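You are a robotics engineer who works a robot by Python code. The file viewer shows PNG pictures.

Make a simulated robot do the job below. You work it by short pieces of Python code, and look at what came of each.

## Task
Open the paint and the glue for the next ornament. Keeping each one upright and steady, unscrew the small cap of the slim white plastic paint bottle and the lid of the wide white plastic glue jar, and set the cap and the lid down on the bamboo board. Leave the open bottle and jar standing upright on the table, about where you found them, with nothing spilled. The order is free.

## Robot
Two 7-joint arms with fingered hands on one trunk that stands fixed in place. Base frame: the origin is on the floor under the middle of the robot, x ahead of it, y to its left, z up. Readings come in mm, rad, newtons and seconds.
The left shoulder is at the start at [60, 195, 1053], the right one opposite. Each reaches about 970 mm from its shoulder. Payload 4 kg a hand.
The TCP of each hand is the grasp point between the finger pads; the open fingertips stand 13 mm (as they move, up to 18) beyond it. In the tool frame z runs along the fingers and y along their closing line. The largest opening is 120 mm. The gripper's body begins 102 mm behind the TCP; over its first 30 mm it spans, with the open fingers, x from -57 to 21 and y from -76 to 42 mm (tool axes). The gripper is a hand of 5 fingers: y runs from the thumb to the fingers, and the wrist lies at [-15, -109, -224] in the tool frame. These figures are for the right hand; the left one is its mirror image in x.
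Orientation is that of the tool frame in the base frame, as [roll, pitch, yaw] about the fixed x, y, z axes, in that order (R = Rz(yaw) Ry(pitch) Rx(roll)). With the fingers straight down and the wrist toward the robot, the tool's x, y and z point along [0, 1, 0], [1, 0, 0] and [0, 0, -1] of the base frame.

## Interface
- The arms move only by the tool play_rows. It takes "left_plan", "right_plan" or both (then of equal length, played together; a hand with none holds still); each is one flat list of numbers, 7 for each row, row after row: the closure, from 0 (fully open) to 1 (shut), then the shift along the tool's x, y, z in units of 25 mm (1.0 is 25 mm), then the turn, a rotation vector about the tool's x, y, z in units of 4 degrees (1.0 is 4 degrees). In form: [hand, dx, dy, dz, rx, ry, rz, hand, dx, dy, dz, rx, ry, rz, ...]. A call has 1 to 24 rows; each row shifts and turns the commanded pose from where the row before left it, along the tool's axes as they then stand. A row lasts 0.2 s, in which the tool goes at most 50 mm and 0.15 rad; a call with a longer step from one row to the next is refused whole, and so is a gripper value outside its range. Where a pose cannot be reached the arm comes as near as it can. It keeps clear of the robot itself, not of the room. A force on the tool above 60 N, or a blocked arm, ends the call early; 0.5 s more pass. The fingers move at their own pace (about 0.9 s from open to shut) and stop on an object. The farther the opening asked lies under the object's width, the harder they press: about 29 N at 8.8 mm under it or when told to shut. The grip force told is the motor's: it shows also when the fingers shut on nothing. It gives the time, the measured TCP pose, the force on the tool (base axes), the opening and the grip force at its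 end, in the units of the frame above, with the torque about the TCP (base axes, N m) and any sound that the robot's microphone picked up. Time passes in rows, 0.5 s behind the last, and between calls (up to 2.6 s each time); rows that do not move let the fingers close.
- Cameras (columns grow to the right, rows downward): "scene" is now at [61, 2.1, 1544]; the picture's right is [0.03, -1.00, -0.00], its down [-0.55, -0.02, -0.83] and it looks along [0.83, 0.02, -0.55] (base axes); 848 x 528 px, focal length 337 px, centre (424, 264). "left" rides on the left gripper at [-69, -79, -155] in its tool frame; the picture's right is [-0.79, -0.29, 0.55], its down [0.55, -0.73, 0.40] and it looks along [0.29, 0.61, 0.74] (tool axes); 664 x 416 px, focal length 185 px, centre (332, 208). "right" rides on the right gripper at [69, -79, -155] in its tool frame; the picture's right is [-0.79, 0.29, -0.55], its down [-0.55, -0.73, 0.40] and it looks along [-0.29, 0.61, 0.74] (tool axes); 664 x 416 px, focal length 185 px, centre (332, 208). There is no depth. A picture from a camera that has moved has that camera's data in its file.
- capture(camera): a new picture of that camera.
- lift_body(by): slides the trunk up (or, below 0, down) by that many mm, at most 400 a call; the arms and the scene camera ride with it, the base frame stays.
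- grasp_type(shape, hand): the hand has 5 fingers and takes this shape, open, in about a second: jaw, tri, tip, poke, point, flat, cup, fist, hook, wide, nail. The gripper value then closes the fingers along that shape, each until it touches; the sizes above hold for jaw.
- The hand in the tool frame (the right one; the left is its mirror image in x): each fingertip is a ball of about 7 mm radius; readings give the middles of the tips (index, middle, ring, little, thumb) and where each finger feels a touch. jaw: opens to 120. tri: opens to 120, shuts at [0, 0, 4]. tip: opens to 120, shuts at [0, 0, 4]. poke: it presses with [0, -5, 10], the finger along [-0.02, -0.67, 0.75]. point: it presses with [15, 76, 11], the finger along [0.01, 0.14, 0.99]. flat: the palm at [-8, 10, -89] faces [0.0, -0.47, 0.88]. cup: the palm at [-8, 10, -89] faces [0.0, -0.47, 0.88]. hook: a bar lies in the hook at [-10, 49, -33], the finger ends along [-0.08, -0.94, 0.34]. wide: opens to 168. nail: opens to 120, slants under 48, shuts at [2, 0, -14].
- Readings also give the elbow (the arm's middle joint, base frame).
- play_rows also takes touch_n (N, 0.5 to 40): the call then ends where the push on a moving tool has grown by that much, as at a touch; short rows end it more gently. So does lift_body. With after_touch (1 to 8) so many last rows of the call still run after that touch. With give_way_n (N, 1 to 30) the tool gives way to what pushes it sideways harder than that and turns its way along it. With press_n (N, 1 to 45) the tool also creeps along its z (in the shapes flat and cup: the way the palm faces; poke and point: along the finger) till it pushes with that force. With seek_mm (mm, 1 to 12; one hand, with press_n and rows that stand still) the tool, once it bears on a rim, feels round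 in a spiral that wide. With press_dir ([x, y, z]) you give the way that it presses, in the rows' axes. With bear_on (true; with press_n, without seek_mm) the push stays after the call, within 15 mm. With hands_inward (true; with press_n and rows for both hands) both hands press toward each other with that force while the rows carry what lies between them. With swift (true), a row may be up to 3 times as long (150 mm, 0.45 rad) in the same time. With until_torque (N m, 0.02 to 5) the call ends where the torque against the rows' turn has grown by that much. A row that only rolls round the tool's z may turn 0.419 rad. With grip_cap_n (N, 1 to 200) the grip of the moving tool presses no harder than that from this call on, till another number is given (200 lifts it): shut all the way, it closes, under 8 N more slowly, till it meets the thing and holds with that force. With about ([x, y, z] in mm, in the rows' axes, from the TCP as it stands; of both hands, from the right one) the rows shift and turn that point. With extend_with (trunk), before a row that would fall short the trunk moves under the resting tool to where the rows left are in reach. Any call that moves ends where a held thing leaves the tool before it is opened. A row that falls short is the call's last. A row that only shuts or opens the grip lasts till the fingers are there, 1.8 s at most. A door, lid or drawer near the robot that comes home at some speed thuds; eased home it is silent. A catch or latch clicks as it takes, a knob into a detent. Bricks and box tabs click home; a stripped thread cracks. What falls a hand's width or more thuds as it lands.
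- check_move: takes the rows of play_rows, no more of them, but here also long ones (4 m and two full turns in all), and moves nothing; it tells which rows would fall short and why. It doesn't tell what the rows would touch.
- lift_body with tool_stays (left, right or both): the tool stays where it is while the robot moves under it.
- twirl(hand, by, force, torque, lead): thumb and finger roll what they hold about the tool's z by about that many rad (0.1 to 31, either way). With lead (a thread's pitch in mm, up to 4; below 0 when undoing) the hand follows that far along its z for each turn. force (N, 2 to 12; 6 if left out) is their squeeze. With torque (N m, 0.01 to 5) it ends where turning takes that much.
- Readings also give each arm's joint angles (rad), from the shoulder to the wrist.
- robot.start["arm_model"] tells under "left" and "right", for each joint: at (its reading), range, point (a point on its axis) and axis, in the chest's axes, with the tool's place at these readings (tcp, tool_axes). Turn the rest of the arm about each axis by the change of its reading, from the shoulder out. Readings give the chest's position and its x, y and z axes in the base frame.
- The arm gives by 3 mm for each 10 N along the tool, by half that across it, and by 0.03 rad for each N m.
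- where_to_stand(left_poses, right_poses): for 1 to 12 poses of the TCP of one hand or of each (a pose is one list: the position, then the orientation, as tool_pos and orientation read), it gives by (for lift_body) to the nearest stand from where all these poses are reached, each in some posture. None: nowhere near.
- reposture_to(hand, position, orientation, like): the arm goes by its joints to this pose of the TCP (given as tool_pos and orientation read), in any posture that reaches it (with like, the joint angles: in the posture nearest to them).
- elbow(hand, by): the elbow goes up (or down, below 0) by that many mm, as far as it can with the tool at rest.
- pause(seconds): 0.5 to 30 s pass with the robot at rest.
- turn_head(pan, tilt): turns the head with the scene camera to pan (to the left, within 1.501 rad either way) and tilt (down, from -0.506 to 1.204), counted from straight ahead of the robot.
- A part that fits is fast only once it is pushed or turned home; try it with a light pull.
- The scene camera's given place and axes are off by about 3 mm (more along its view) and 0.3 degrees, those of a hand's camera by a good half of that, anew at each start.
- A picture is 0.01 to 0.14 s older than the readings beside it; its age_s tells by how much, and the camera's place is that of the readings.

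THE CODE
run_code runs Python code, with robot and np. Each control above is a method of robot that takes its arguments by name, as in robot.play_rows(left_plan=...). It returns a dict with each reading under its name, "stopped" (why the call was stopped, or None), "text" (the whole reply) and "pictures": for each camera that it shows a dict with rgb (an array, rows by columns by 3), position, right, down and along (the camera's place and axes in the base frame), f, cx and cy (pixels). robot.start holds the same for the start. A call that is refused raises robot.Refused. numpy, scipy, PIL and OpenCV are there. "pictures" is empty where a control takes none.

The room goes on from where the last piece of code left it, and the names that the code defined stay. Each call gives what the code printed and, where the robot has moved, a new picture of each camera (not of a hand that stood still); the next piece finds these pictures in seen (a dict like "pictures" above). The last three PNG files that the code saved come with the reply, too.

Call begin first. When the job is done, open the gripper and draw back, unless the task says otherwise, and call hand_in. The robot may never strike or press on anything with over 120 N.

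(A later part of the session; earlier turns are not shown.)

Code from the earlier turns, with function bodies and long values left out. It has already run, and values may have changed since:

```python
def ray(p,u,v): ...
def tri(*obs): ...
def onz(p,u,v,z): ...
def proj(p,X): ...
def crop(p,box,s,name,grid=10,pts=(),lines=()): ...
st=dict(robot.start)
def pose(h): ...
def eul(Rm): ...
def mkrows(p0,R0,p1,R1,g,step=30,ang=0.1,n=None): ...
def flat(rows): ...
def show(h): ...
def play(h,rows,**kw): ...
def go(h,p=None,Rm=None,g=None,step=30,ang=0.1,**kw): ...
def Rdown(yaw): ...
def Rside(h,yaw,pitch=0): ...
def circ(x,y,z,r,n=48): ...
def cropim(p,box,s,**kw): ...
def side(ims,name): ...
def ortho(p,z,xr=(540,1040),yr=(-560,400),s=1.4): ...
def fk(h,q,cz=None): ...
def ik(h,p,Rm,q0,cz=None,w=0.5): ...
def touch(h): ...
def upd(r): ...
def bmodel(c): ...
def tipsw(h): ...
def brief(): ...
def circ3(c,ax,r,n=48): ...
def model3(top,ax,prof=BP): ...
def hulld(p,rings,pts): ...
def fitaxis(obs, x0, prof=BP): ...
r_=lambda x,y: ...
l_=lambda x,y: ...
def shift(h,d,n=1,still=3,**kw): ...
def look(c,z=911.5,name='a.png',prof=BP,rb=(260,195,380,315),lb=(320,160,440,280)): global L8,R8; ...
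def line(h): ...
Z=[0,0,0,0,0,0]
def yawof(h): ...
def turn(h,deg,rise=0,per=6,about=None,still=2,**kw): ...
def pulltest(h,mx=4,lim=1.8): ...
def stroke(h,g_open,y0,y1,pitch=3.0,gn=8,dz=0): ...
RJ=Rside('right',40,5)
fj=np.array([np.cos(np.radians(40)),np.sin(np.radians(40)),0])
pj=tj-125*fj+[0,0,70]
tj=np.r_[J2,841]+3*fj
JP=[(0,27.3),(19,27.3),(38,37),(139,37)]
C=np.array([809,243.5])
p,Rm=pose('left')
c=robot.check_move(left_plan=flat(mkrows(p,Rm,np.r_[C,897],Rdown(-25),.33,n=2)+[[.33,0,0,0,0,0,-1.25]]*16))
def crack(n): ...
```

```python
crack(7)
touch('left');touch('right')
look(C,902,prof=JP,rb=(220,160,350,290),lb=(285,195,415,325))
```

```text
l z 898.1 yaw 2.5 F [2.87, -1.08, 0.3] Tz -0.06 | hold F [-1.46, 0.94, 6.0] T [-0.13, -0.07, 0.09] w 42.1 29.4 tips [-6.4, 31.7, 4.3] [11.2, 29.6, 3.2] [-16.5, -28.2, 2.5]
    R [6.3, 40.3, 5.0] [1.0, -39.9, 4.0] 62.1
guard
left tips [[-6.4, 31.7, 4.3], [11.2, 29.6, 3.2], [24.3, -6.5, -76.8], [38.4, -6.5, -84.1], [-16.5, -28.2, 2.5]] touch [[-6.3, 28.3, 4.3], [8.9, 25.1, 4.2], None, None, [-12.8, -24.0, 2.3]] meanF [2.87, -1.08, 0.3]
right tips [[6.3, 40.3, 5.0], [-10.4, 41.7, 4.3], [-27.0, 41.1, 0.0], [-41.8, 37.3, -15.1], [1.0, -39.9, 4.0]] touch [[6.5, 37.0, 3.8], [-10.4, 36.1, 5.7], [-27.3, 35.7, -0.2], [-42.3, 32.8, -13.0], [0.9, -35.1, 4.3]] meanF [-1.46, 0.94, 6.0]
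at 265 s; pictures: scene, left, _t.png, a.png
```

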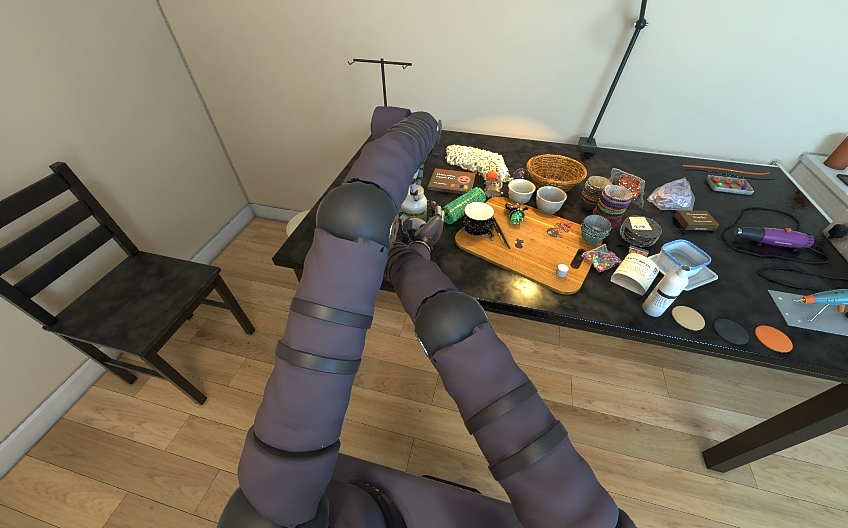

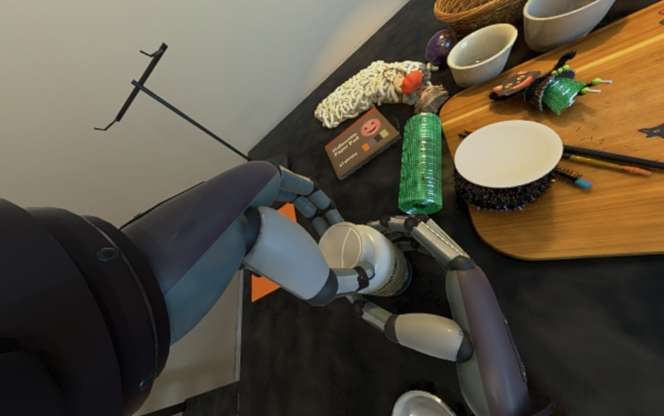

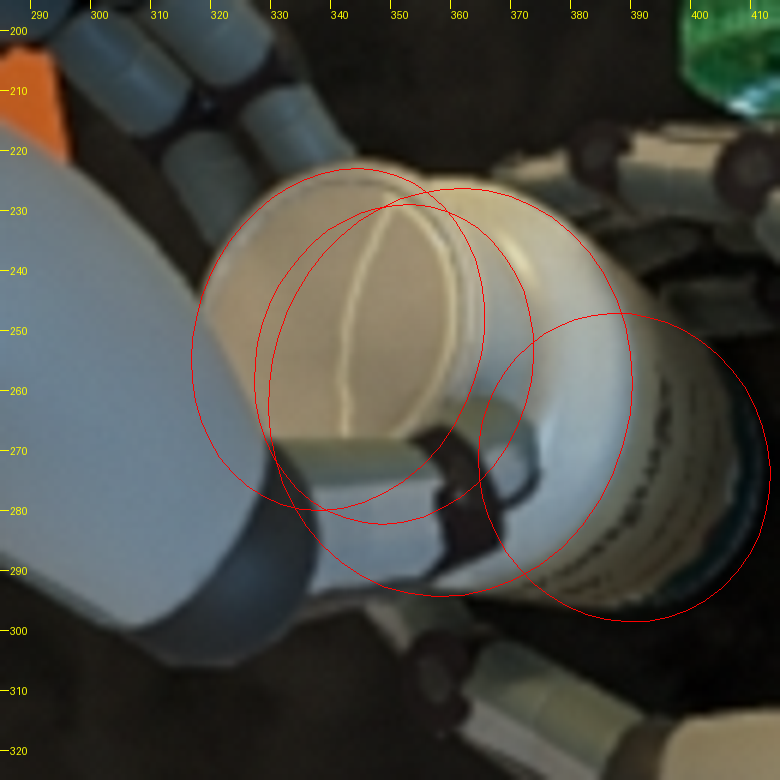

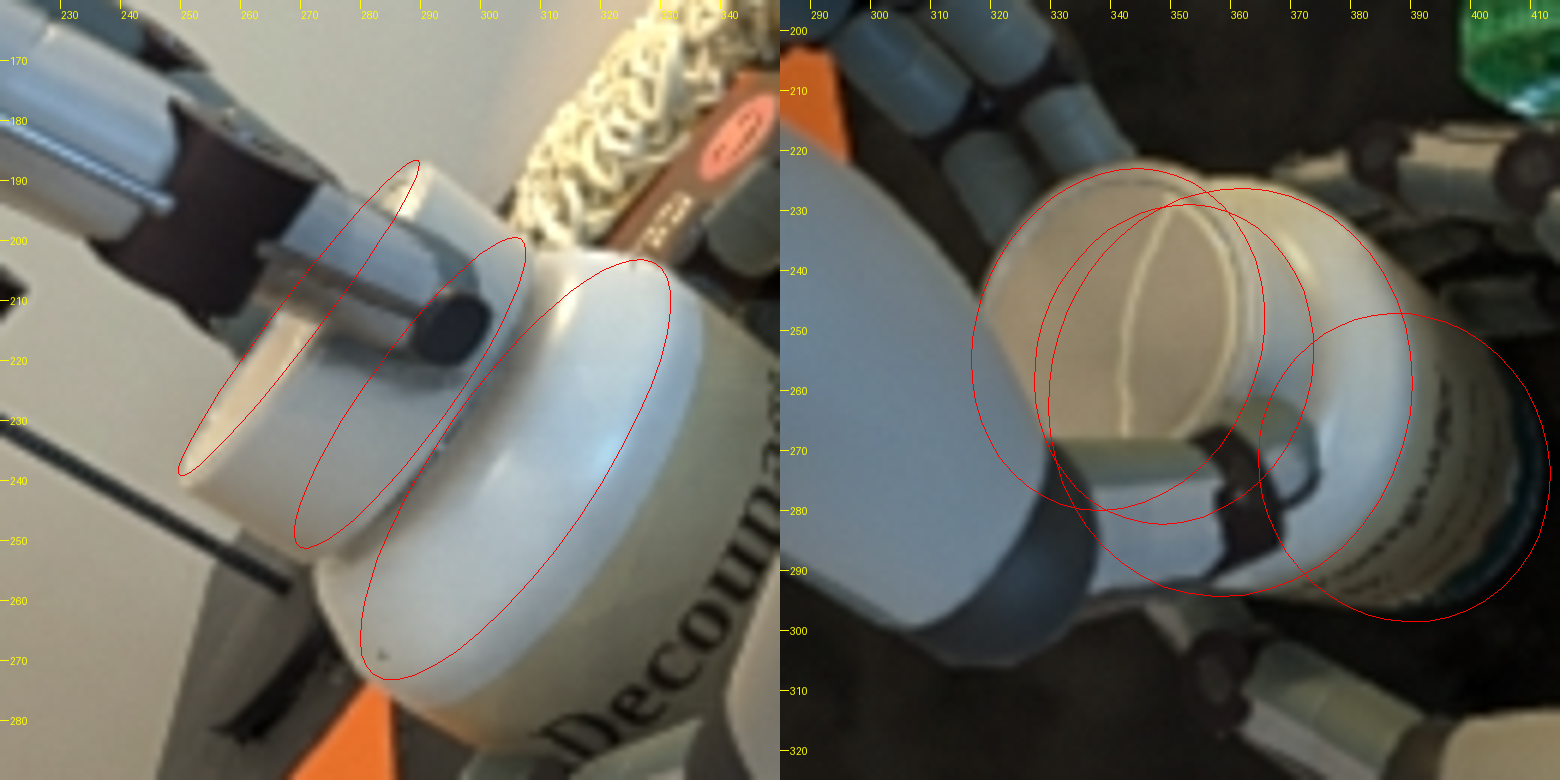

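```python
play('left',[[1,*Z]]*3,grip_cap_n=6);line('left')
play('left',[[0.36,*Z]]*3);line('left')
play('right',[[1,*Z]]*3,grip_cap_n=16)
for k in range(2):
    ok=stroke('left',0.36,-25,45,pitch=4,gn=8)
    if not ok:break
    free=pulltest('left')
    if free:break
touch('left')
look(C,902,prof=JP,rb=(220,160,350,290),lb=(285,195,415,325))
```

```text
l z 898.4 yaw 3.2 F [2.31, -1.6, -0.19] Tz 0.16 | hold F [-1.15, 1.17, 5.05] T [-0.16, -0.05, -0.12] w 48.7 6.2 tips [-8.6, 31.8, 5.1] [9.0, 33.1, 5.2] [-3.9, -31.7, 4.5]
l z 899.5 yaw 2.7 F [0.21, -0.9, -0.42] Tz 0.01 | hold F [-1.15, 1.28, 4.92] T [-0.12, -0.06, -0.07] w 78.2 0.1 tips [-8.6, 46.6, 4.7] [8.2, 45.8, 4.5] [-1.2, -47.4, 3.7]
l z 897.9 yaw -24.6 F [1.08, -0.76, 0.23] Tz 0.0 | hold F [-0.4, 0.31, 5.49] T [-0.08, 0.01, -0.03] w 49.0 8.1 tips [-9.5, 30.0, 4.9] [9.6, 31.7, 5.1] [0.6, -32.9, 4.1]
l z 898.8 yaw -1.7 F [2.13, -0.06, 0.06] Tz -0.08 | hold F [-1.81, 0.45, 5.73] T [-0.05, 0.01, 0.08] w 47.9 8.1 tips [-9.5, 30.0, 4.9] [7.4, 33.3, 4.9] [0.6, -32.9, 4.1]
l z 899.0 yaw 21.7 F [4.03, 0.36, -0.23] Tz -0.06 | hold F [-2.71, 0.33, 5.89] T [-0.02, 0.02, 0.1] w 47.9 8.0 tips [-10.0, 31.3, 5.0] [7.4, 33.3, 4.9] [-0.2, -31.7, 3.9]
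l z 899.8 yaw 45.0 F [3.96, 0.3, -0.11] Tz -0.06 | hold F [-4.1, -0.31, 5.9] T [-0.12, -0.02, 0.08] w 48.4 7.7 tips [-9.3, 30.3, 4.6] [9.1, 31.5, 5.3] [-0.2, -32.6, 3.8]
pull [-1.0, -1.08, -2.28] held z 900.0
l z 900.8 yaw -24.9 F [2.62, -1.01, 0.06] Tz 0.07 | hold F [-1.53, 0.87, 5.06] T [-0.08, -0.01, -0.01] w 47.6 8.2 tips [-8.7, 30.1, 4.8] [8.7, 31.3, 5.0] [-0.6, -33.8, 4.0]
l z 899.9 yaw -1.6 F [2.76, -0.9, 0.09] Tz -0.08 | hold F [-1.7, 0.73, 4.81] T [-0.11, -0.07, 0.09] w 47.4 8.2 tips [-8.7, 30.1, 4.8] [7.3, 31.9, 4.9] [-0.6, -33.8, 4.0]
l z 900.3 yaw 21.4 F [1.72, -0.31, 0.46] Tz -0.09 | hold F [-1.93, 0.81, 5.33] T [-0.1, -0.04, 0.04] w 47.4 8.2 tips [-8.7, 30.1, 4.8] [9.0, 31.4, 4.2] [-0.6, -33.8, 4.0]
l z 900.5 yaw 44.9 F [2.43, 0.61, -0.32] Tz -0.05 | hold F [-2.81, 0.28, 5.55] T [-0.11, -0.05, 0.04] w 47.6 8.2 tips [-8.7, 30.1, 4.8] [9.6, 30.3, 4.1] [-2.0, -32.4, 3.8]
pull [0.19, -1.09, -3.14] held z 900.4
left tips [[-8.7, 30.1, 4.8], [9.6, 30.3, 4.1], [23.9, -5.3, -78.1], [37.7, -6.2, -83.8], [-1.7, -32.8, 3.5]] touch [[-8.6, 24.8, 4.9], [7.8, 24.9, 2.7], None, None, [0.3, -27.4, 2.9]] meanF [3.34, -0.03, -1.18]
at 297 s; pictures: scene, left, _t.png, a.png
```

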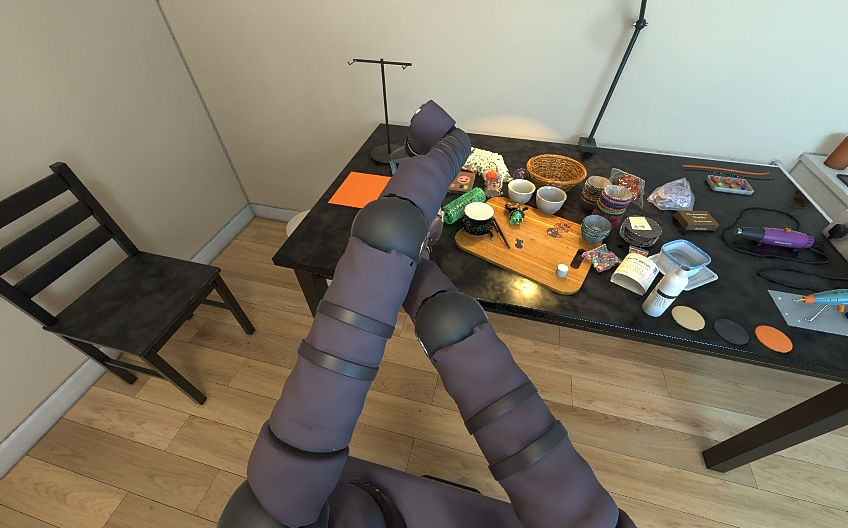

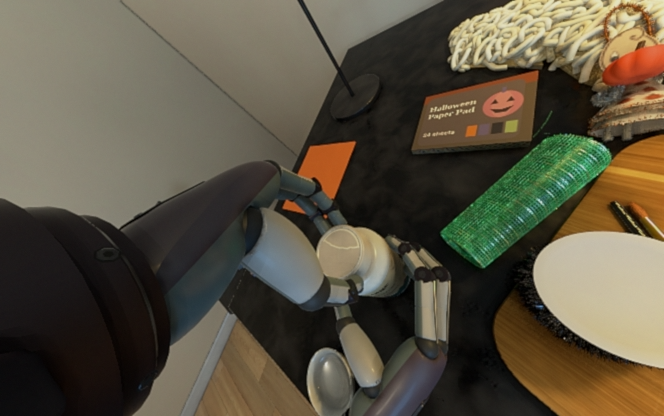

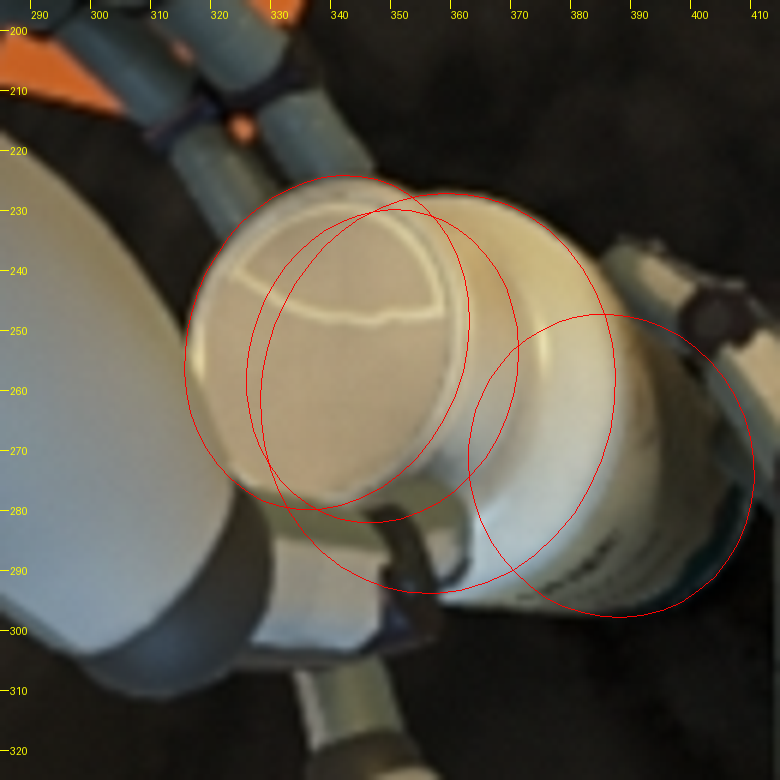

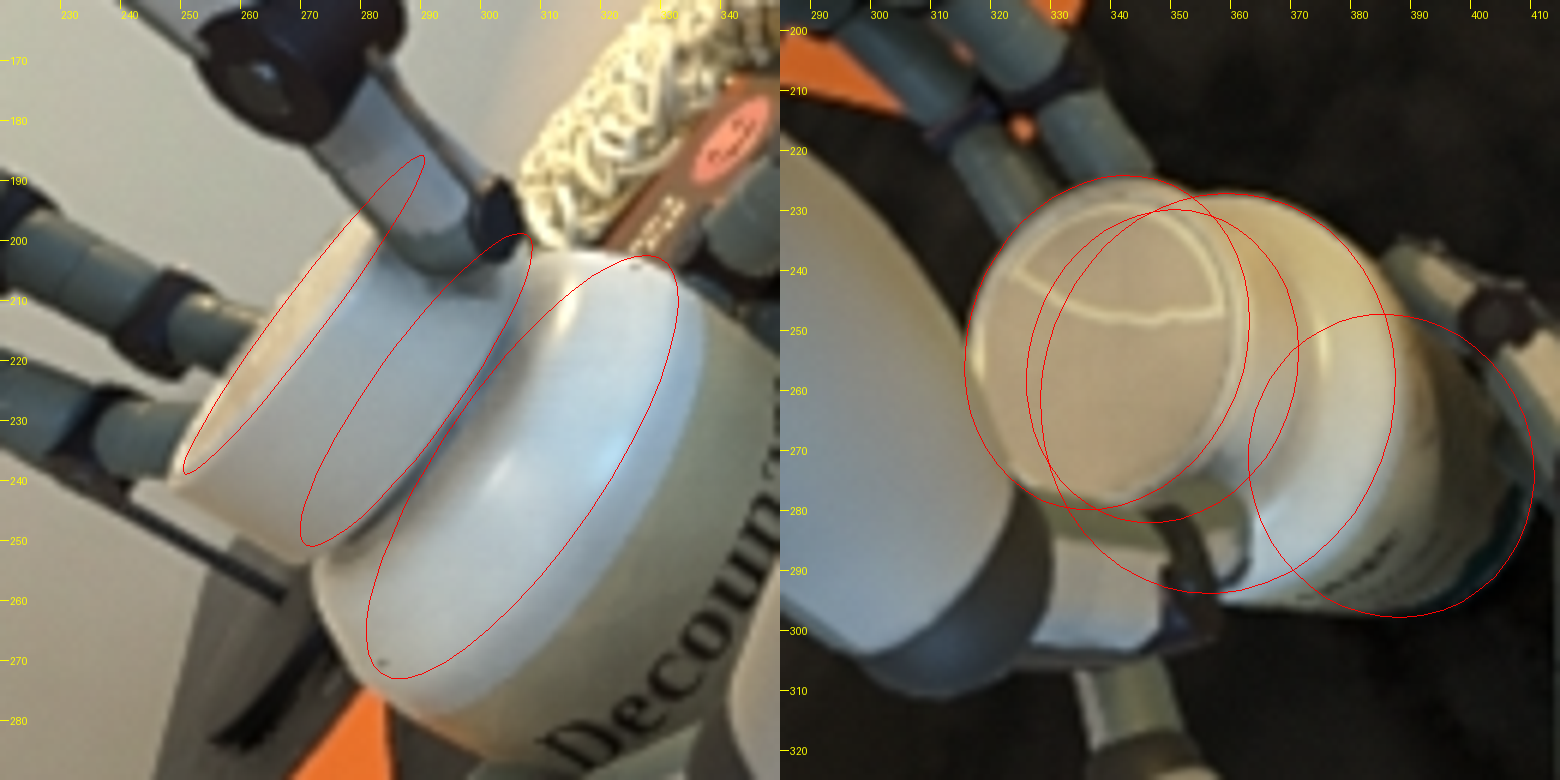

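```python
shift('left',[1.5,0,0]);line('left')
play('right',[[1,*Z]]*3,grip_cap_n=14)
for k in range(4):
    ok=stroke('left',0.36,-25,45,pitch=3.5,gn=8)
    if not ok:break
    F=np.array(st['left_mean force'])
    if np.linalg.norm(F[:2])>1.5: shift('left',[0.4*F[0],0.4*F[1],0])
    free=pulltest('left')
    if free:break
touch('left')
look(C,902,prof=JP,rb=(220,160,350,290),lb=(285,195,415,325))
```

```text
l z 899.4 yaw 45.1 F [2.99, 0.16, -1.41] Tz -0.01 | hold F [-2.14, 0.37, 5.32] T [-0.08, 0.0, 0.02] w 47.8 7.8 tips [-8.7, 30.1, 4.8] [9.6, 30.3, 4.1] [-1.7, -32.8, 3.5]
l z 900.7 yaw -25.0 F [1.06, -1.05, 0.34] Tz 0.01 | hold F [-1.37, 0.76, 5.27] T [-0.05, -0.04, 0.04] w 46.8 7.4 tips [-9.5, 28.8, 4.9] [8.5, 30.0, 5.0] [-0.3, -34.0, 3.8]
l z 901.0 yaw -1.7 F [1.78, -0.28, -0.24] Tz -0.06 | hold F [-1.2, 0.72, 5.39] T [-0.02, -0.01, 0.06] w 46.6 8.5 tips [-9.5, 28.8, 4.9] [8.5, 30.0, 5.0] [-1.3, -34.0, 4.4]
l z 901.4 yaw 21.4 F [1.01, 1.92, -0.31] Tz -0.06 | hold F [-0.67, 0.31, 5.24] T [0.01, -0.07, 0.07] w 46.3 8.2 tips [-9.5, 28.8, 4.9] [8.5, 30.0, 5.0] [0.3, -33.4, 3.9]
l z 901.7 yaw 44.7 F [1.97, 2.33, -0.21] Tz -0.04 | hold F [-2.25, -1.31, 4.93] T [-0.06, 0.03, 0.05] w 46.3 8.1 tips [-9.5, 28.8, 4.9] [8.5, 30.0, 5.0] [-0.9, -34.3, 4.2]
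pull [-1.03, -0.59, -2.2] held z 902.8
l z 901.4 yaw -24.7 F [1.06, -0.47, -0.1] Tz 0.01 | hold F [-0.42, 0.07, 4.44] T [-0.03, 0.0, -0.01] w 46.2 7.8 tips [-8.8, 28.7, 4.6] [8.6, 28.6, 5.2] [-0.3, -34.7, 4.8]
l z 902.2 yaw -1.6 F [1.62, 0.99, 0.21] Tz -0.1 | hold F [-1.3, 0.06, 4.82] T [-0.05, 0.03, 0.04] w 45.7 8.0 tips [-8.8, 28.7, 4.6] [8.6, 28.6, 5.2] [1.3, -34.5, 4.9]
l z 902.6 yaw 21.8 F [1.25, 1.8, -0.8] Tz -0.03 | hold F [-1.27, 0.0, 4.91] T [-0.04, 0.04, 0.06] w 45.7 8.7 tips [-8.8, 28.7, 4.6] [8.6, 28.6, 5.2] [1.3, -34.5, 4.9]
l z 903.0 yaw 45.0 F [0.2, 2.16, -0.28] Tz -0.06 | hold F [-1.04, -1.64, 4.81] T [-0.07, -0.02, 0.07] w 45.7 7.5 tips [-8.8, 28.7, 4.6] [8.6, 28.6, 5.2] [0.0, -35.6, 4.3]
pull [-0.33, -1.76, -3.47] held z 903.7
l z 902.6 yaw -25.0 F [0.42, 0.51, 0.19] Tz -0.01 | hold F [0.21, -0.47, 3.99] T [-0.11, -0.03, 0.03] w 48.1 8.0 tips [-7.8, 31.0, 4.0] [9.3, 28.5, 5.8] [0.2, -34.0, 3.8]
l z 903.1 yaw -1.8 F [-2.12, 0.9, -0.24] Tz -0.06 | hold F [0.4, -0.2, 3.69] T [-0.05, -0.01, 0.06] w 48.1 8.4 tips [-7.8, 31.0, 4.0] [9.3, 28.5, 5.8] [1.5, -33.6, 4.3]
l z 904.8 yaw 21.5 F [-2.03, 1.61, -1.34] Tz -0.09 | hold F [2.21, -0.73, 3.45] T [-0.01, 0.05, 0.05] w 48.1 8.1 tips [-7.8, 31.0, 4.0] [9.3, 28.5, 5.8] [0.1, -34.2, 3.3]
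l z 906.3 yaw 45.1 F [-3.4, 1.2, -0.18] Tz 0.02 | hold F [3.42, 0.18, 3.19] T [-0.01, -0.01, 0.03] w 47.8 7.9 tips [-7.8, 31.0, 4.0] [9.0, 30.2, 4.4] [-1.7, -33.8, 3.7]
pull [0.53, -0.59, -0.98, -0.11, -0.24] free z 908.6
left tips [[-8.4, 31.5, 4.6], [9.4, 30.4, 5.2], [24.2, -6.1, -79.1], [37.8, -7.5, -84.8], [-0.5, -33.7, 4.7]] touch [[-7.3, 25.9, 4.7], [8.6, 24.4, 3.8], None, None, [-0.5, -28.3, 4.5]] meanF [-1.42, -0.58, -0.24]
at 347 s; pictures: scene, left, _t.png, a.png
```

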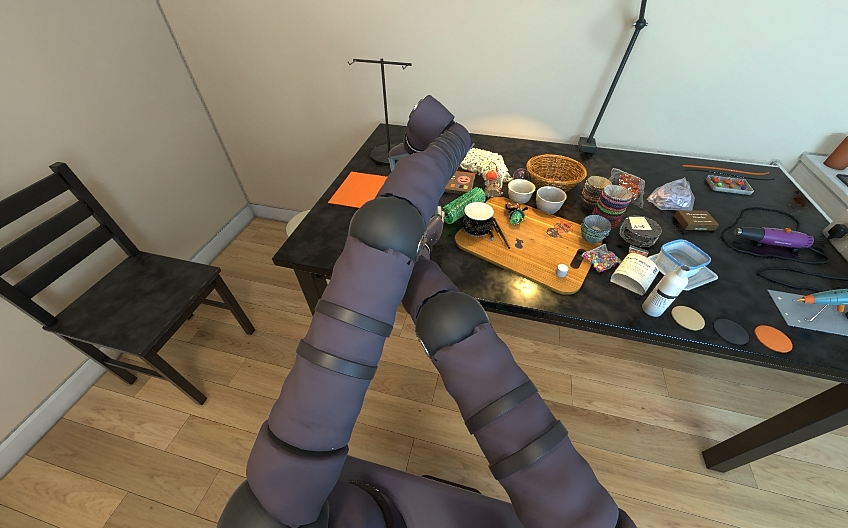

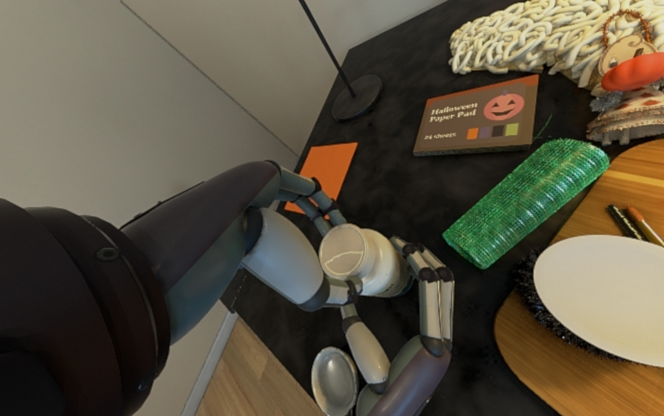

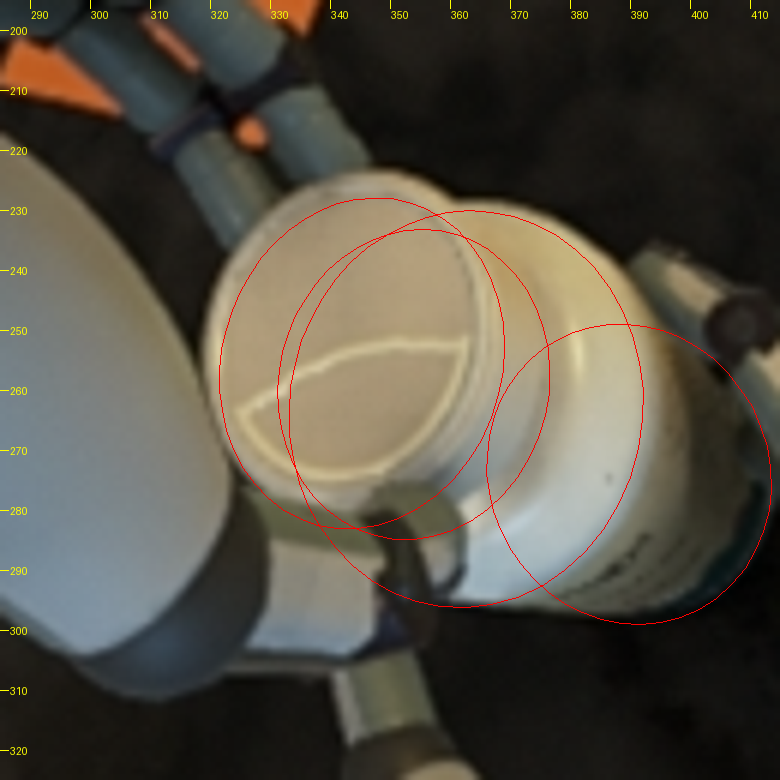

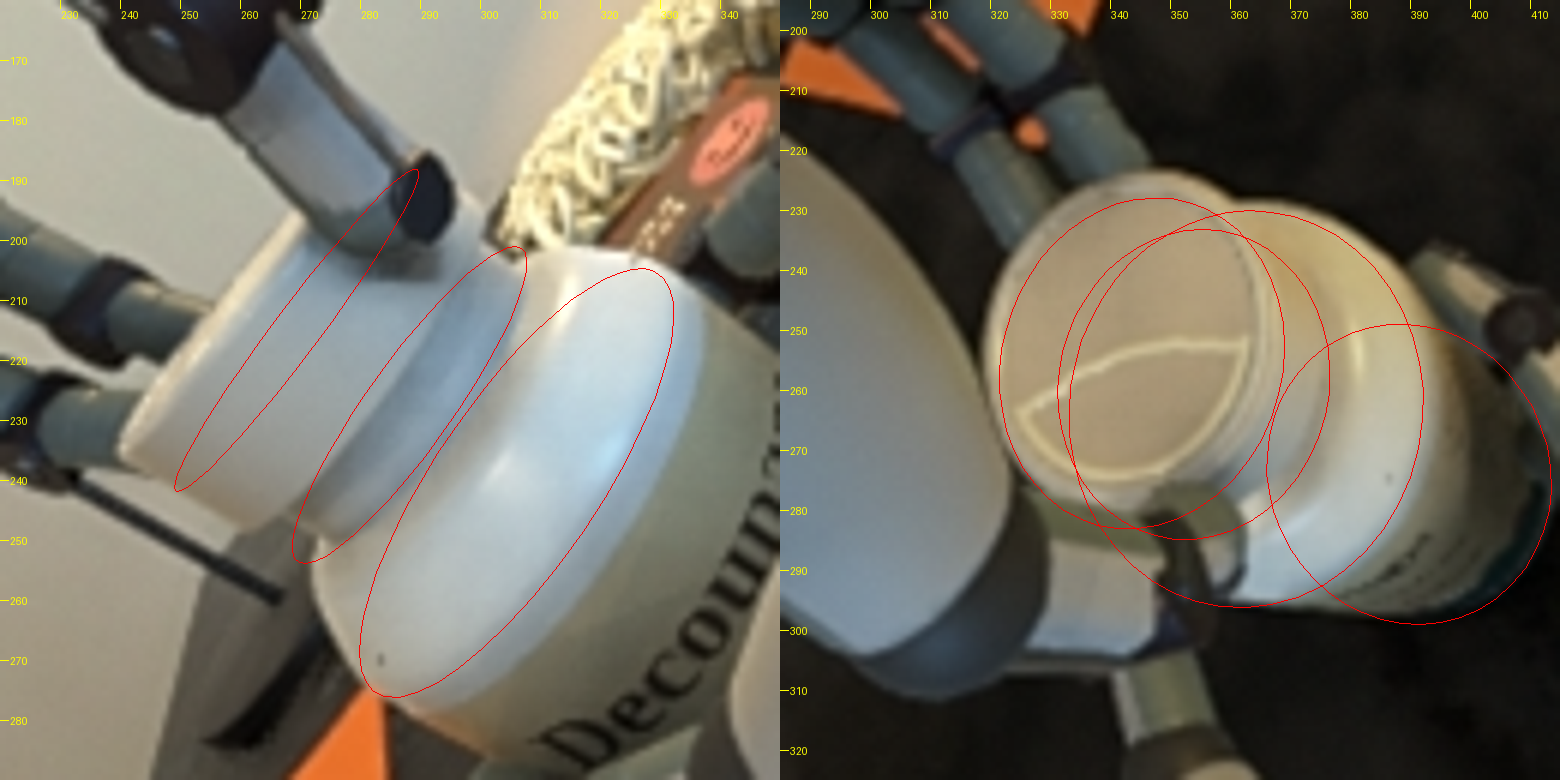

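```python
shift('left',[-0.6,0,0]);line('left')
r=shift('left',[0,0,18],n=9,still=0,touch_n=3);line('left')
if not r['stopped']:
    shift('left',[0,0,12],n=3);line('left')
    go('left',[800,243,965],Rdown(10),step=10,ang=0.08)
touch('left')
look(C,902,prof=JP,rb=(190,120,350,290),lb=(285,195,435,345))
```

```text
l z 909.5 yaw 45.0 F [-0.21, -0.08, -0.63] Tz -0.02 | hold F [1.34, 0.25, 3.71] T [-0.06, -0.04, 0.02] w 47.2 8.1 tips [-8.4, 31.5, 4.6] [9.4, 30.4, 5.2] [-0.5, -33.7, 4.7]
l z 927.6 yaw 45.0 F None Tz -0.02 | hold F None T [-0.11, -0.03, -0.02] w 47.3 8.0 tips [-8.4, 31.5, 4.6] [9.4, 30.4, 5.2] [-0.5, -33.7, 4.7]
l z 939.1 yaw 45.0 F [0.36, -0.02, -0.05] Tz 0.02 | hold F [1.53, 0.0, 3.86] T [-0.12, -0.04, 0.03] w 47.3 7.9 tips [-8.4, 31.5, 4.6] [9.4, 30.4, 5.2] [-0.5, -33.7, 4.7]
left pos [800.2 243.2 964.6] rpy [-3.139, -0.005, 1.742] F [0.0, -0.3, -0.3] T [0.0, -0.02, 0.0] w 47.5 gf 8.3 q [-0.298, 0.787, -0.304, 0.972, -0.367, 0.82, 0.374] elb [326.7, 203.5, 1188.0]
left tips [[-8.4, 31.5, 4.6], [9.4, 30.4, 5.2], [24.2, -6.1, -79.1], [37.8, -7.5, -84.8], [-0.5, -33.7, 4.7]] touch [[-7.8, 25.8, 3.2], [8.2, 24.9, 3.3], None, None, [-0.8, -27.9, 4.4]] meanF None
at 353 s; pictures: scene, left, _t.png, a.png
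```

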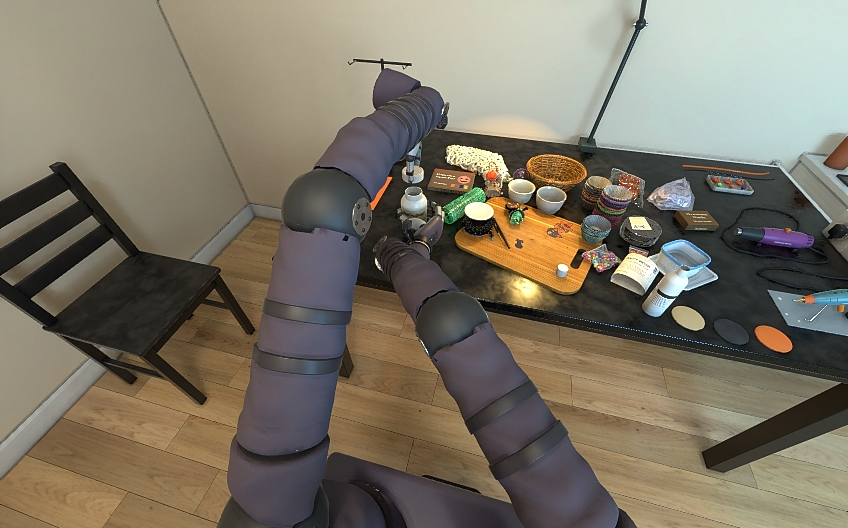

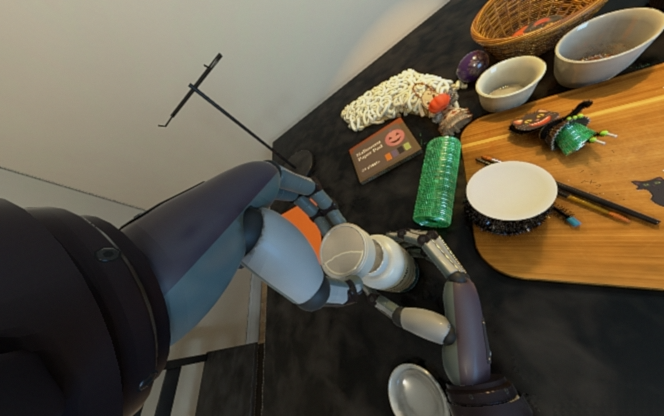

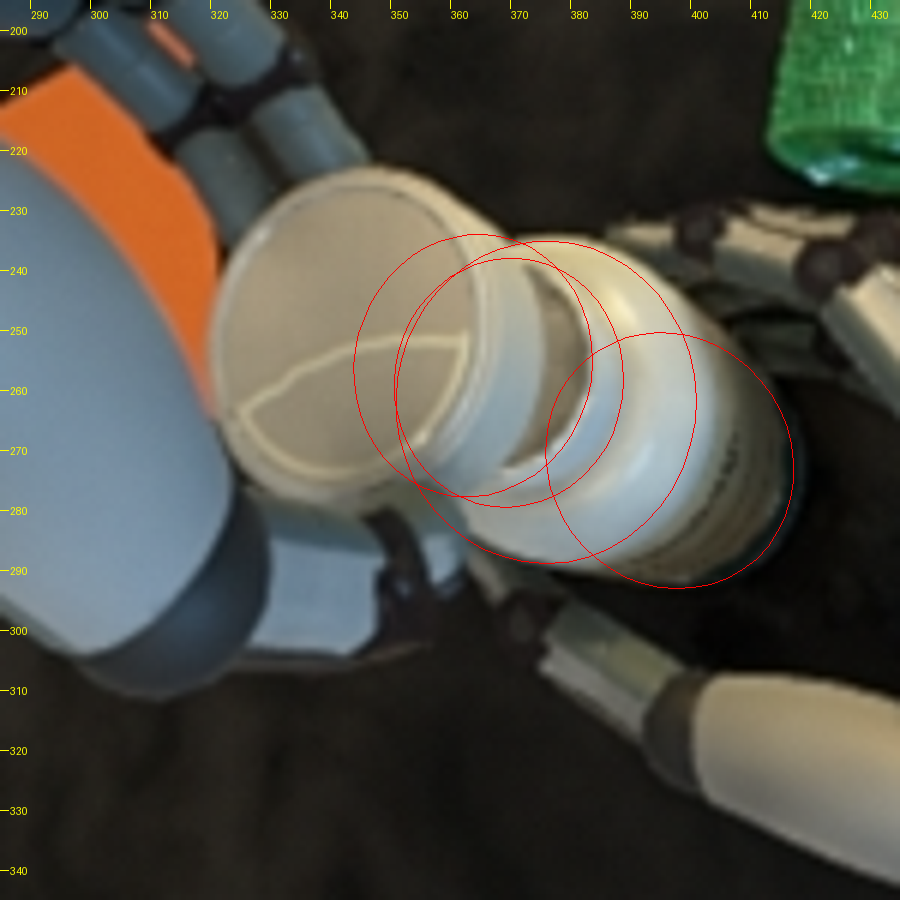

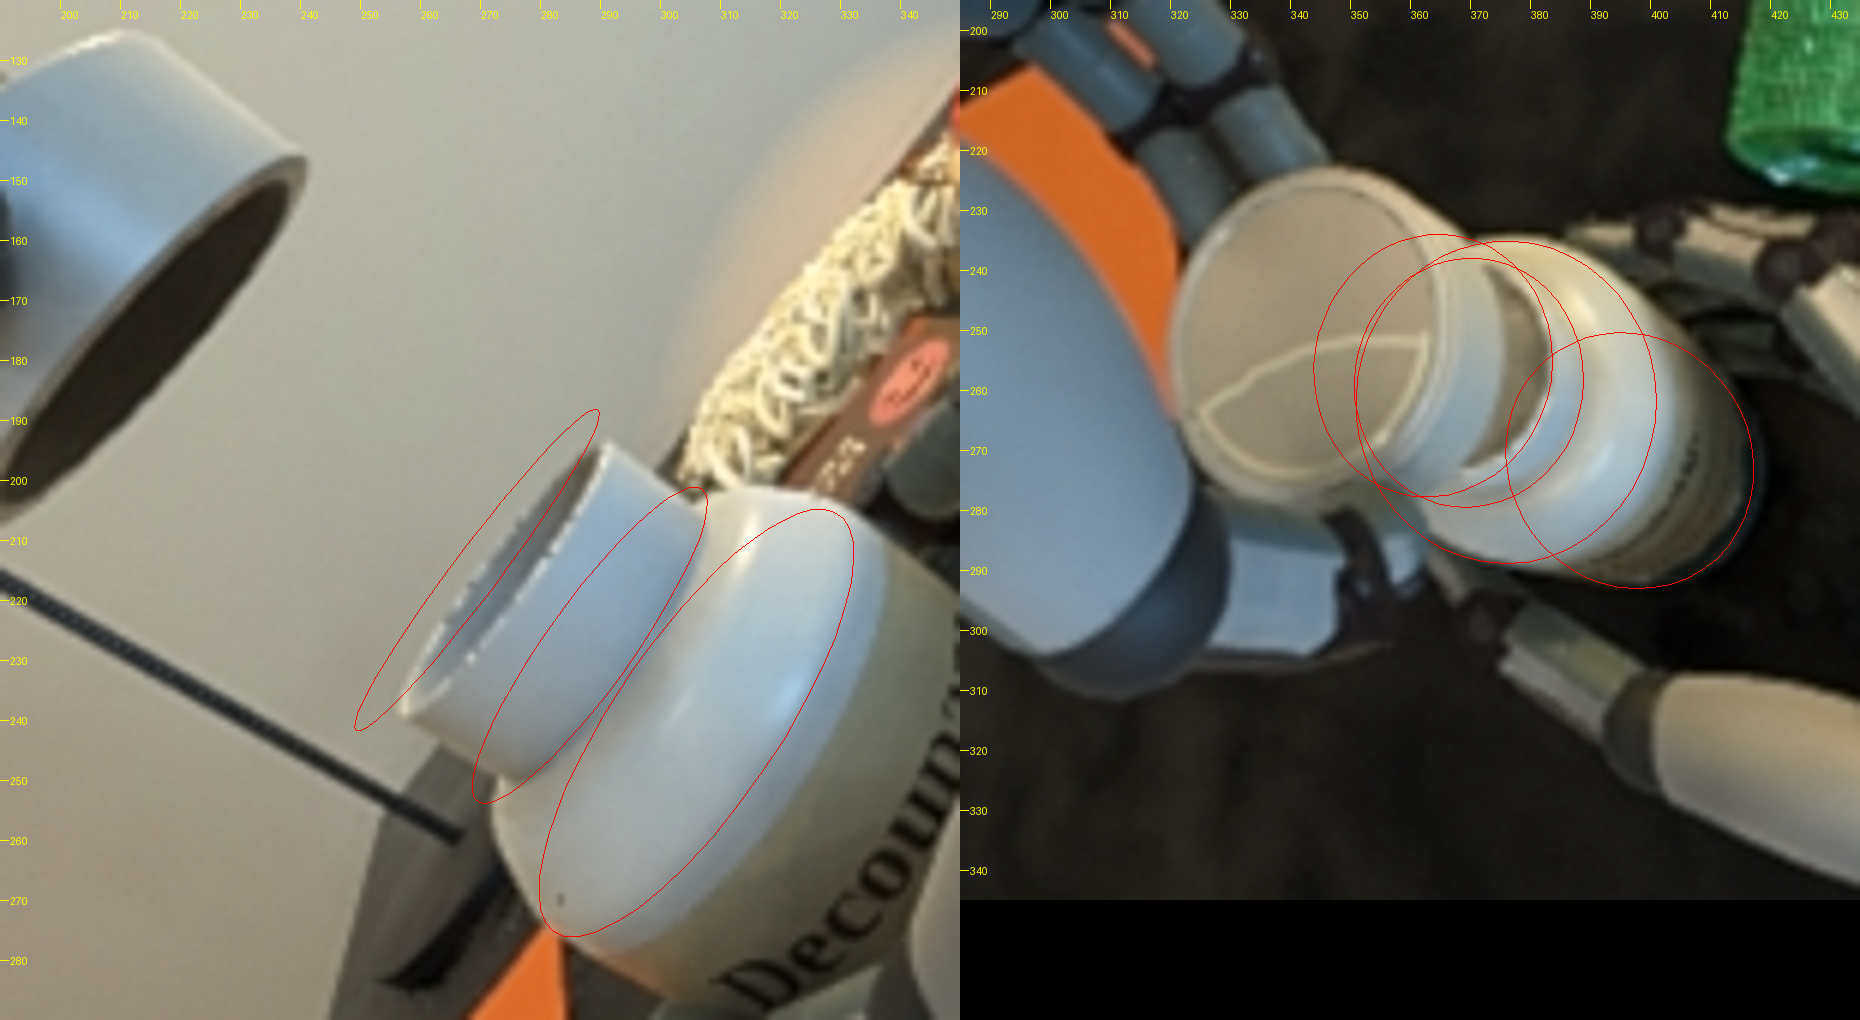

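```python
play('right',[[1,*Z]]*3)
for i in range(7):
    if st['right_mean force'][2]<0.9:break
    shift('right',[0,0,0.6]);print(st['right_tool_pos'],st['right_mean force'],st['right_wrist_torque'])
play('right',[[1,*Z]]*4,grip_cap_n=4);line('right')
for g in(0.42,0.36,0.28,0.2):
    play('right',[[g,*Z]]*2);line('right')
touch('right')
look(C,902,prof=JP,rb=(230,170,390,340),lb=(330,195,480,345))
```

```text
[812.6, 245.8, 836.8] [0.62, -0.31, 3.46] [-0.14, 0.0, 0.0]
[812.2, 246.2, 837.8] [2.21, -0.13, 3.64] [-0.09, 0.0, 0.04]
[812.3, 246.4, 838.0] [1.16, -1.18, 2.39] [-0.11, 0.03, -0.01]
[812.0, 246.7, 838.2] [1.1, 0.15, 0.89] [-0.05, -0.01, 0.02]
r z 838.3 yaw -50.8 F [0.06, 0.11, -0.01] Tz -0.03 | hold F [-0.18, -0.02, -0.16] T [-0.01, 0.04, 0.01] w 65.4 4.1 tips [6.1, 38.7, 5.0] [-10.3, 40.6, 4.9] [-0.4, -42.9, 4.2]
r z 837.9 yaw -51.6 F [0.06, 0.13, -0.52] Tz -0.02 | hold F [0.02, 0.02, -0.05] T [0.02, 0.01, 0.0] w 70.2 0.0 tips [6.8, 42.5, 5.1] [-10.0, 42.5, 4.4] [-0.5, -42.9, 4.1]
r z 837.6 yaw -51.6 F [-0.13, 0.26, 0.13] Tz 0.01 | hold F [-0.06, 0.03, -0.24] T [0.0, 0.0, 0.03] w 76.8 0.1 tips [5.5, 44.4, 5.1] [-11.0, 45.1, 4.7] [-0.1, -46.9, 4.1]
r z 837.6 yaw -51.6 F [-0.01, 0.03, -0.11] Tz 0.0 | hold F [-0.15, -0.12, 0.29] T [0.01, 0.0, 0.02] w 87.3 0.0 tips [6.6, 49.7, 5.8] [-10.2, 49.9, 5.5] [0.1, -51.8, 3.5]
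r z 837.6 yaw -51.6 F [0.23, -0.02, -0.2] Tz 0.0 | hold F [0.03, -0.17, -0.12] T [0.0, -0.02, -0.01] w 96.1 0.0 tips [6.5, 55.4, 4.5] [-10.1, 55.2, 4.8] [-0.1, -56.2, 3.9]
right tips [[6.5, 55.4, 4.5], [-10.1, 55.2, 4.8], [-27.7, 54.8, 0.3], [-42.2, 58.7, -14.2], [-0.1, -56.2, 3.9]] touch None meanF [0.23, -0.02, -0.2]
at 363 s; pictures: scene, right, _t.png, a.png
```

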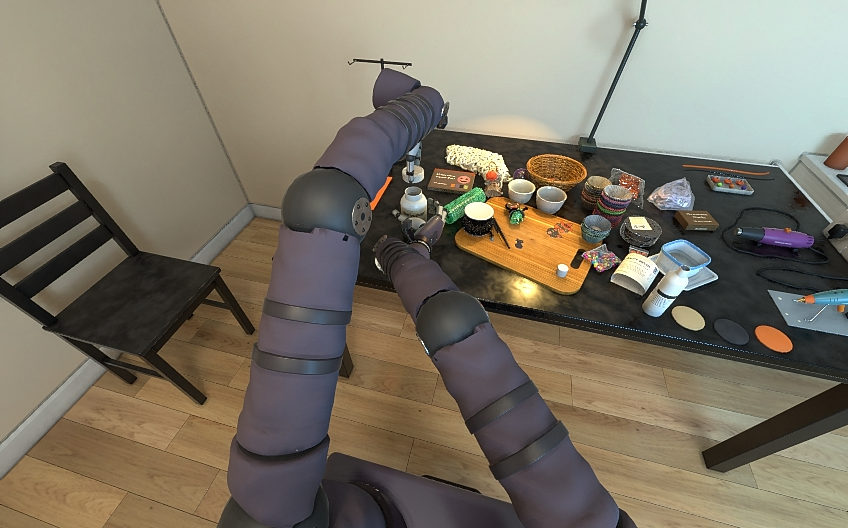

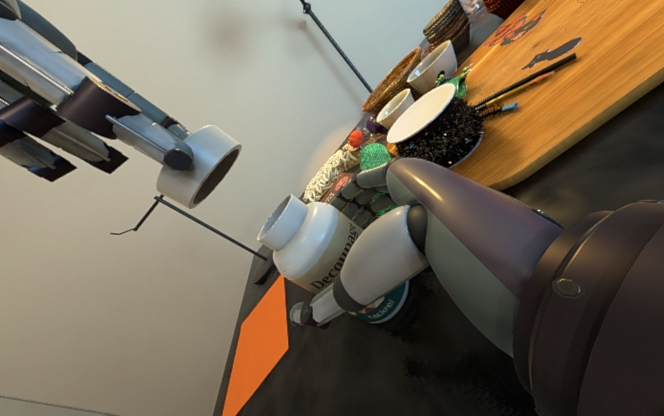

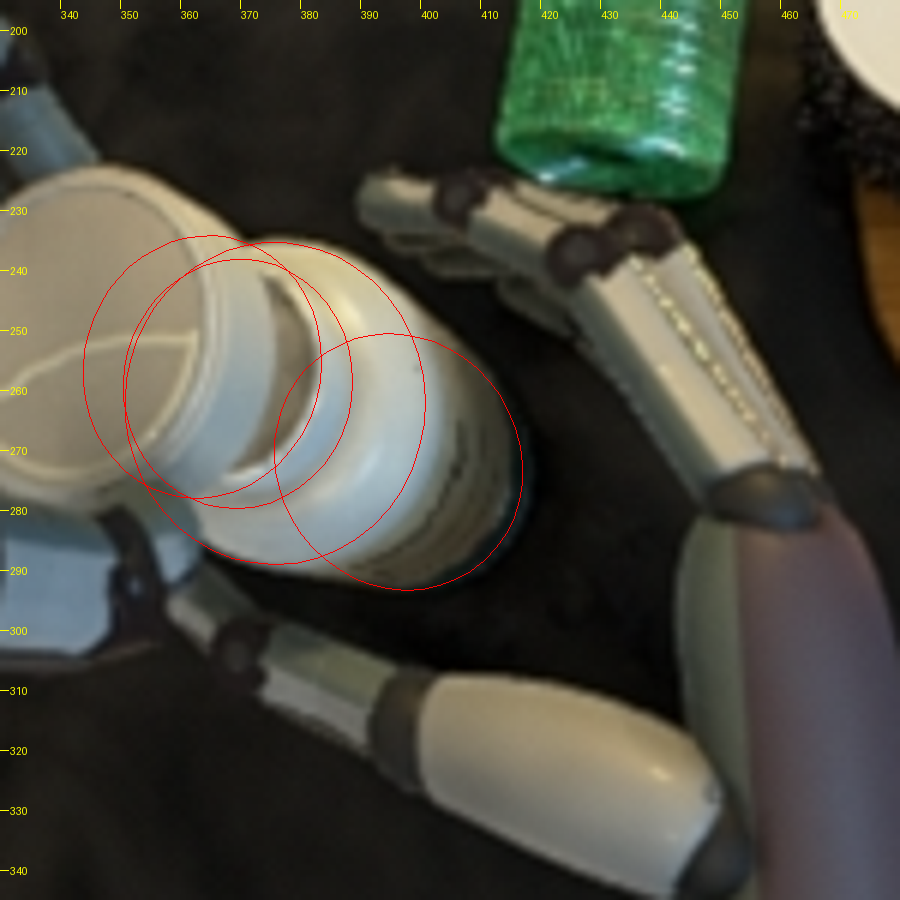

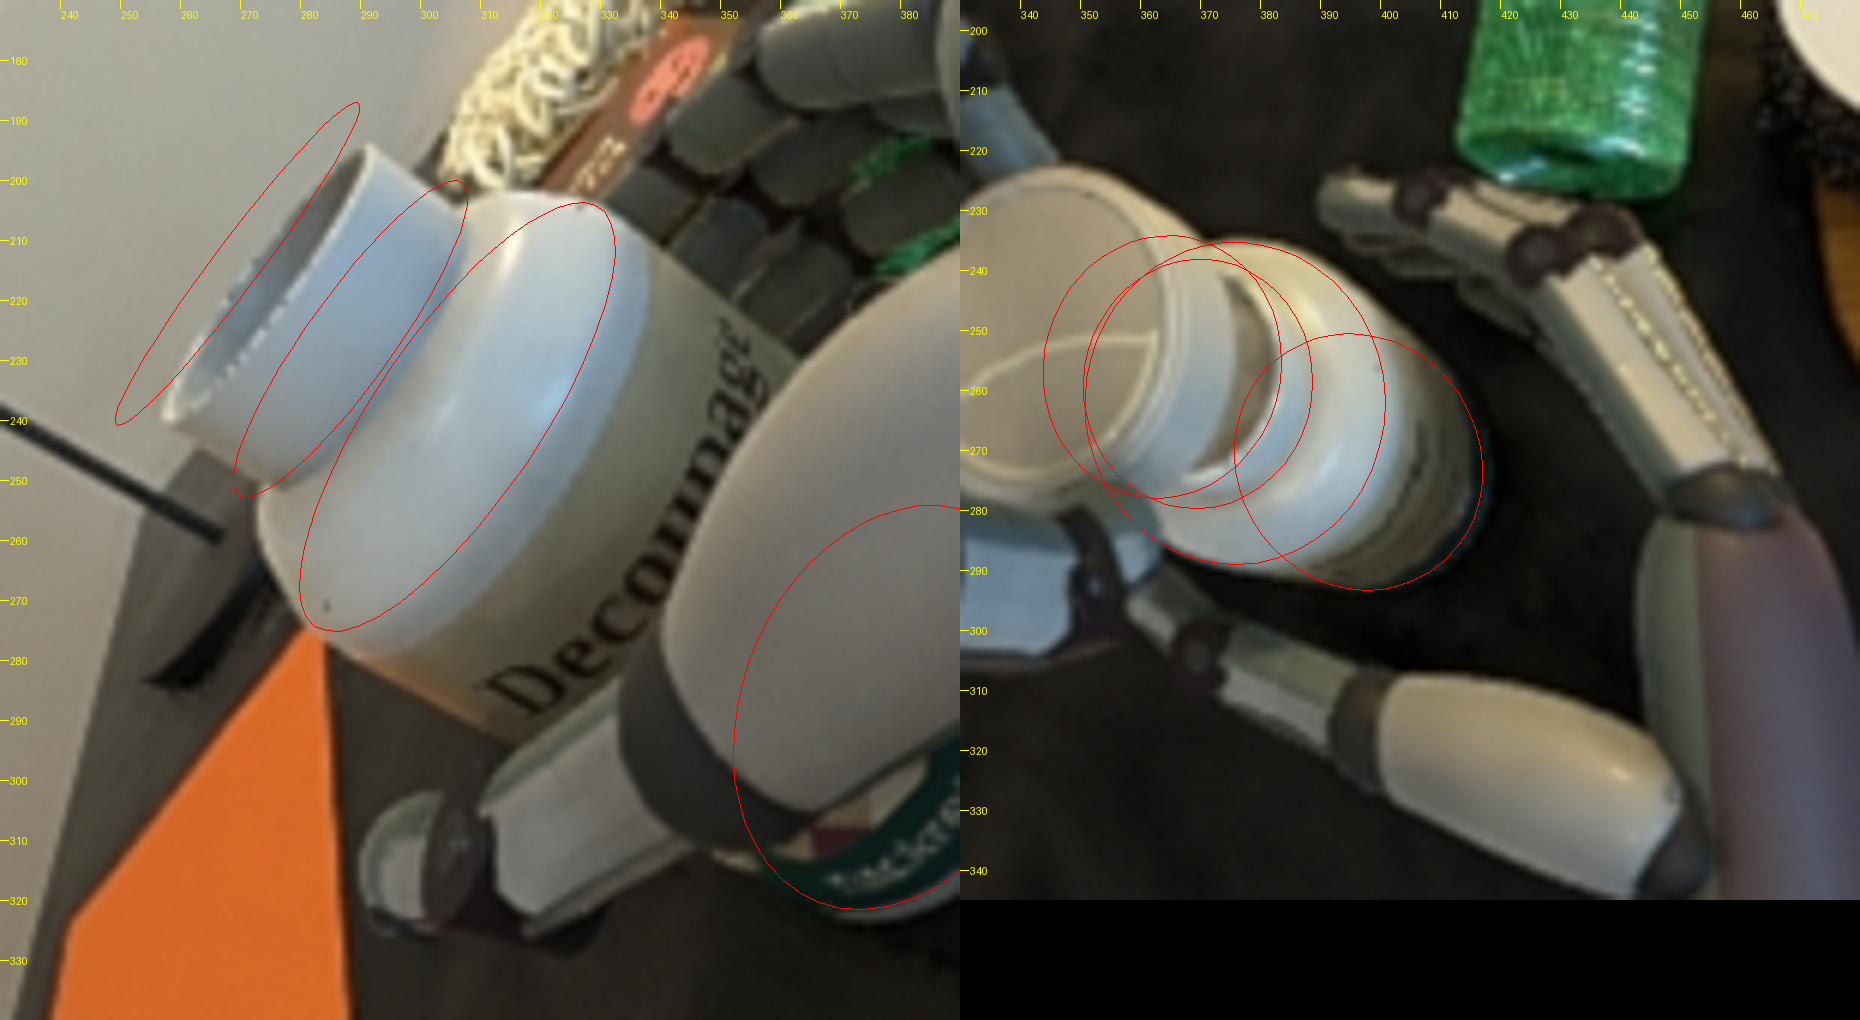

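```python
go('left',[770,310,990],Rdown(0),step=15)
p,Rm=pose('right')
r=go('right',p-65*fj+[0,0,8],RJ,step=8,touch_n=3)
if not r['stopped']:
    go('right',tj-110*fj+[0,0,30],RJ,step=15)
    go('right',pj+[0,0,10],RJ,step=20)
    p0,R0=pose('right');mid=np.array([650,40,990.]);e1=np.array([600,-170,1040.])
    rows=mkrows(p0,R0,mid,RJ,0.2,35)+mkrows(mid,RJ,e1,Rdown(10),0.2,40,0.13)+mkrows(e1,Rdown(10),[530,-400,1070],Rdown(0),0.2,45)
    c=robot.check_move(right_plan=flat(rows[:24]));print(len(rows),c['text'])
    if 'every row' in c['text']: play('right',rows);show('right')
upd(robot.turn_head(pan=0.0,tilt=0.8));touch('left')
```

```text
left pos [769.2 311.8 989.4] rpy [3.138, 0.001, 1.575] F [-0.6, 0.2, 0.7] T [0.0, -0.04, 0.02] w 47.4 gf 7.9 q [-0.138, 0.642, -0.168, 1.023, -0.278, 0.838, 0.038] elb [299.9, 257.8, 1208.8]
right pos [762.4 203.4 845.7] rpy [-3.119, -1.487, 0.674] F [-1.2, -0.6, 0.4] T [-0.03, -0.02, 0.01] w 96.2 gf 0.1 q [-0.972, 1.346, -0.518, 1.297, 1.019, -0.785, 1.045] elb [272.3, 48.9, 1092.1]
right pos [726.5 176.9 872.2] rpy [3.117, -1.484, 0.722] F [0.4, -0.2, 0.2] T [-0.01, -0.02, -0.02] w 96.2 gf 0.1 q [-1.056, 1.23, -0.553, 1.524, 0.956, -0.826, 1.15] elb [243.1, 46.9, 1134.1]
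right pos [717.3 159.9 921.4] rpy [3.117, -1.484, 0.722] F [0.0, 0.3, 0.7] T [-0.02, -0.02, -0.01] w 96.2 gf 0.1 q [-1.107, 1.098, -0.593, 1.614, 0.948, -0.782, 1.115] elb [226.1, 28.4, 1172.5]
25 every row is in reach
right fingertips at the last pose, as now bent (base frame): [[598.0, -354.0, 1060.0], [598.0, -371.0, 1060.0], [599.0, -388.0, 1065.0], [603.0, -403.0, 1080.0], [487.0, -363.0, 1062.0]]
right pos [ 532.8 -398.8 1069.2] rpy [-3.136, -0.004, 1.573] F [0.5, -0.1, 0.1] T [-0.01, 0.0, 0.02] w 96.2 gf 0.1 q [-1.059, -0.215, -0.97, 1.744, -0.607, 0.922, 0.145] elb [59.0, -372.4, 1258.2]
left tips [[-8.8, 31.9, 5.0], [8.4, 30.2, 5.6], [24.2, -6.1, -79.1], [37.8, -7.5, -84.8], [0.0, -34.1, 4.0]] touch [[-7.7, 26.0, 4.5], [8.4, 25.1, 3.9], None, None, [-1.4, -27.7, 3.6]] meanF None
at 378 s; pictures: scene, right, left
```

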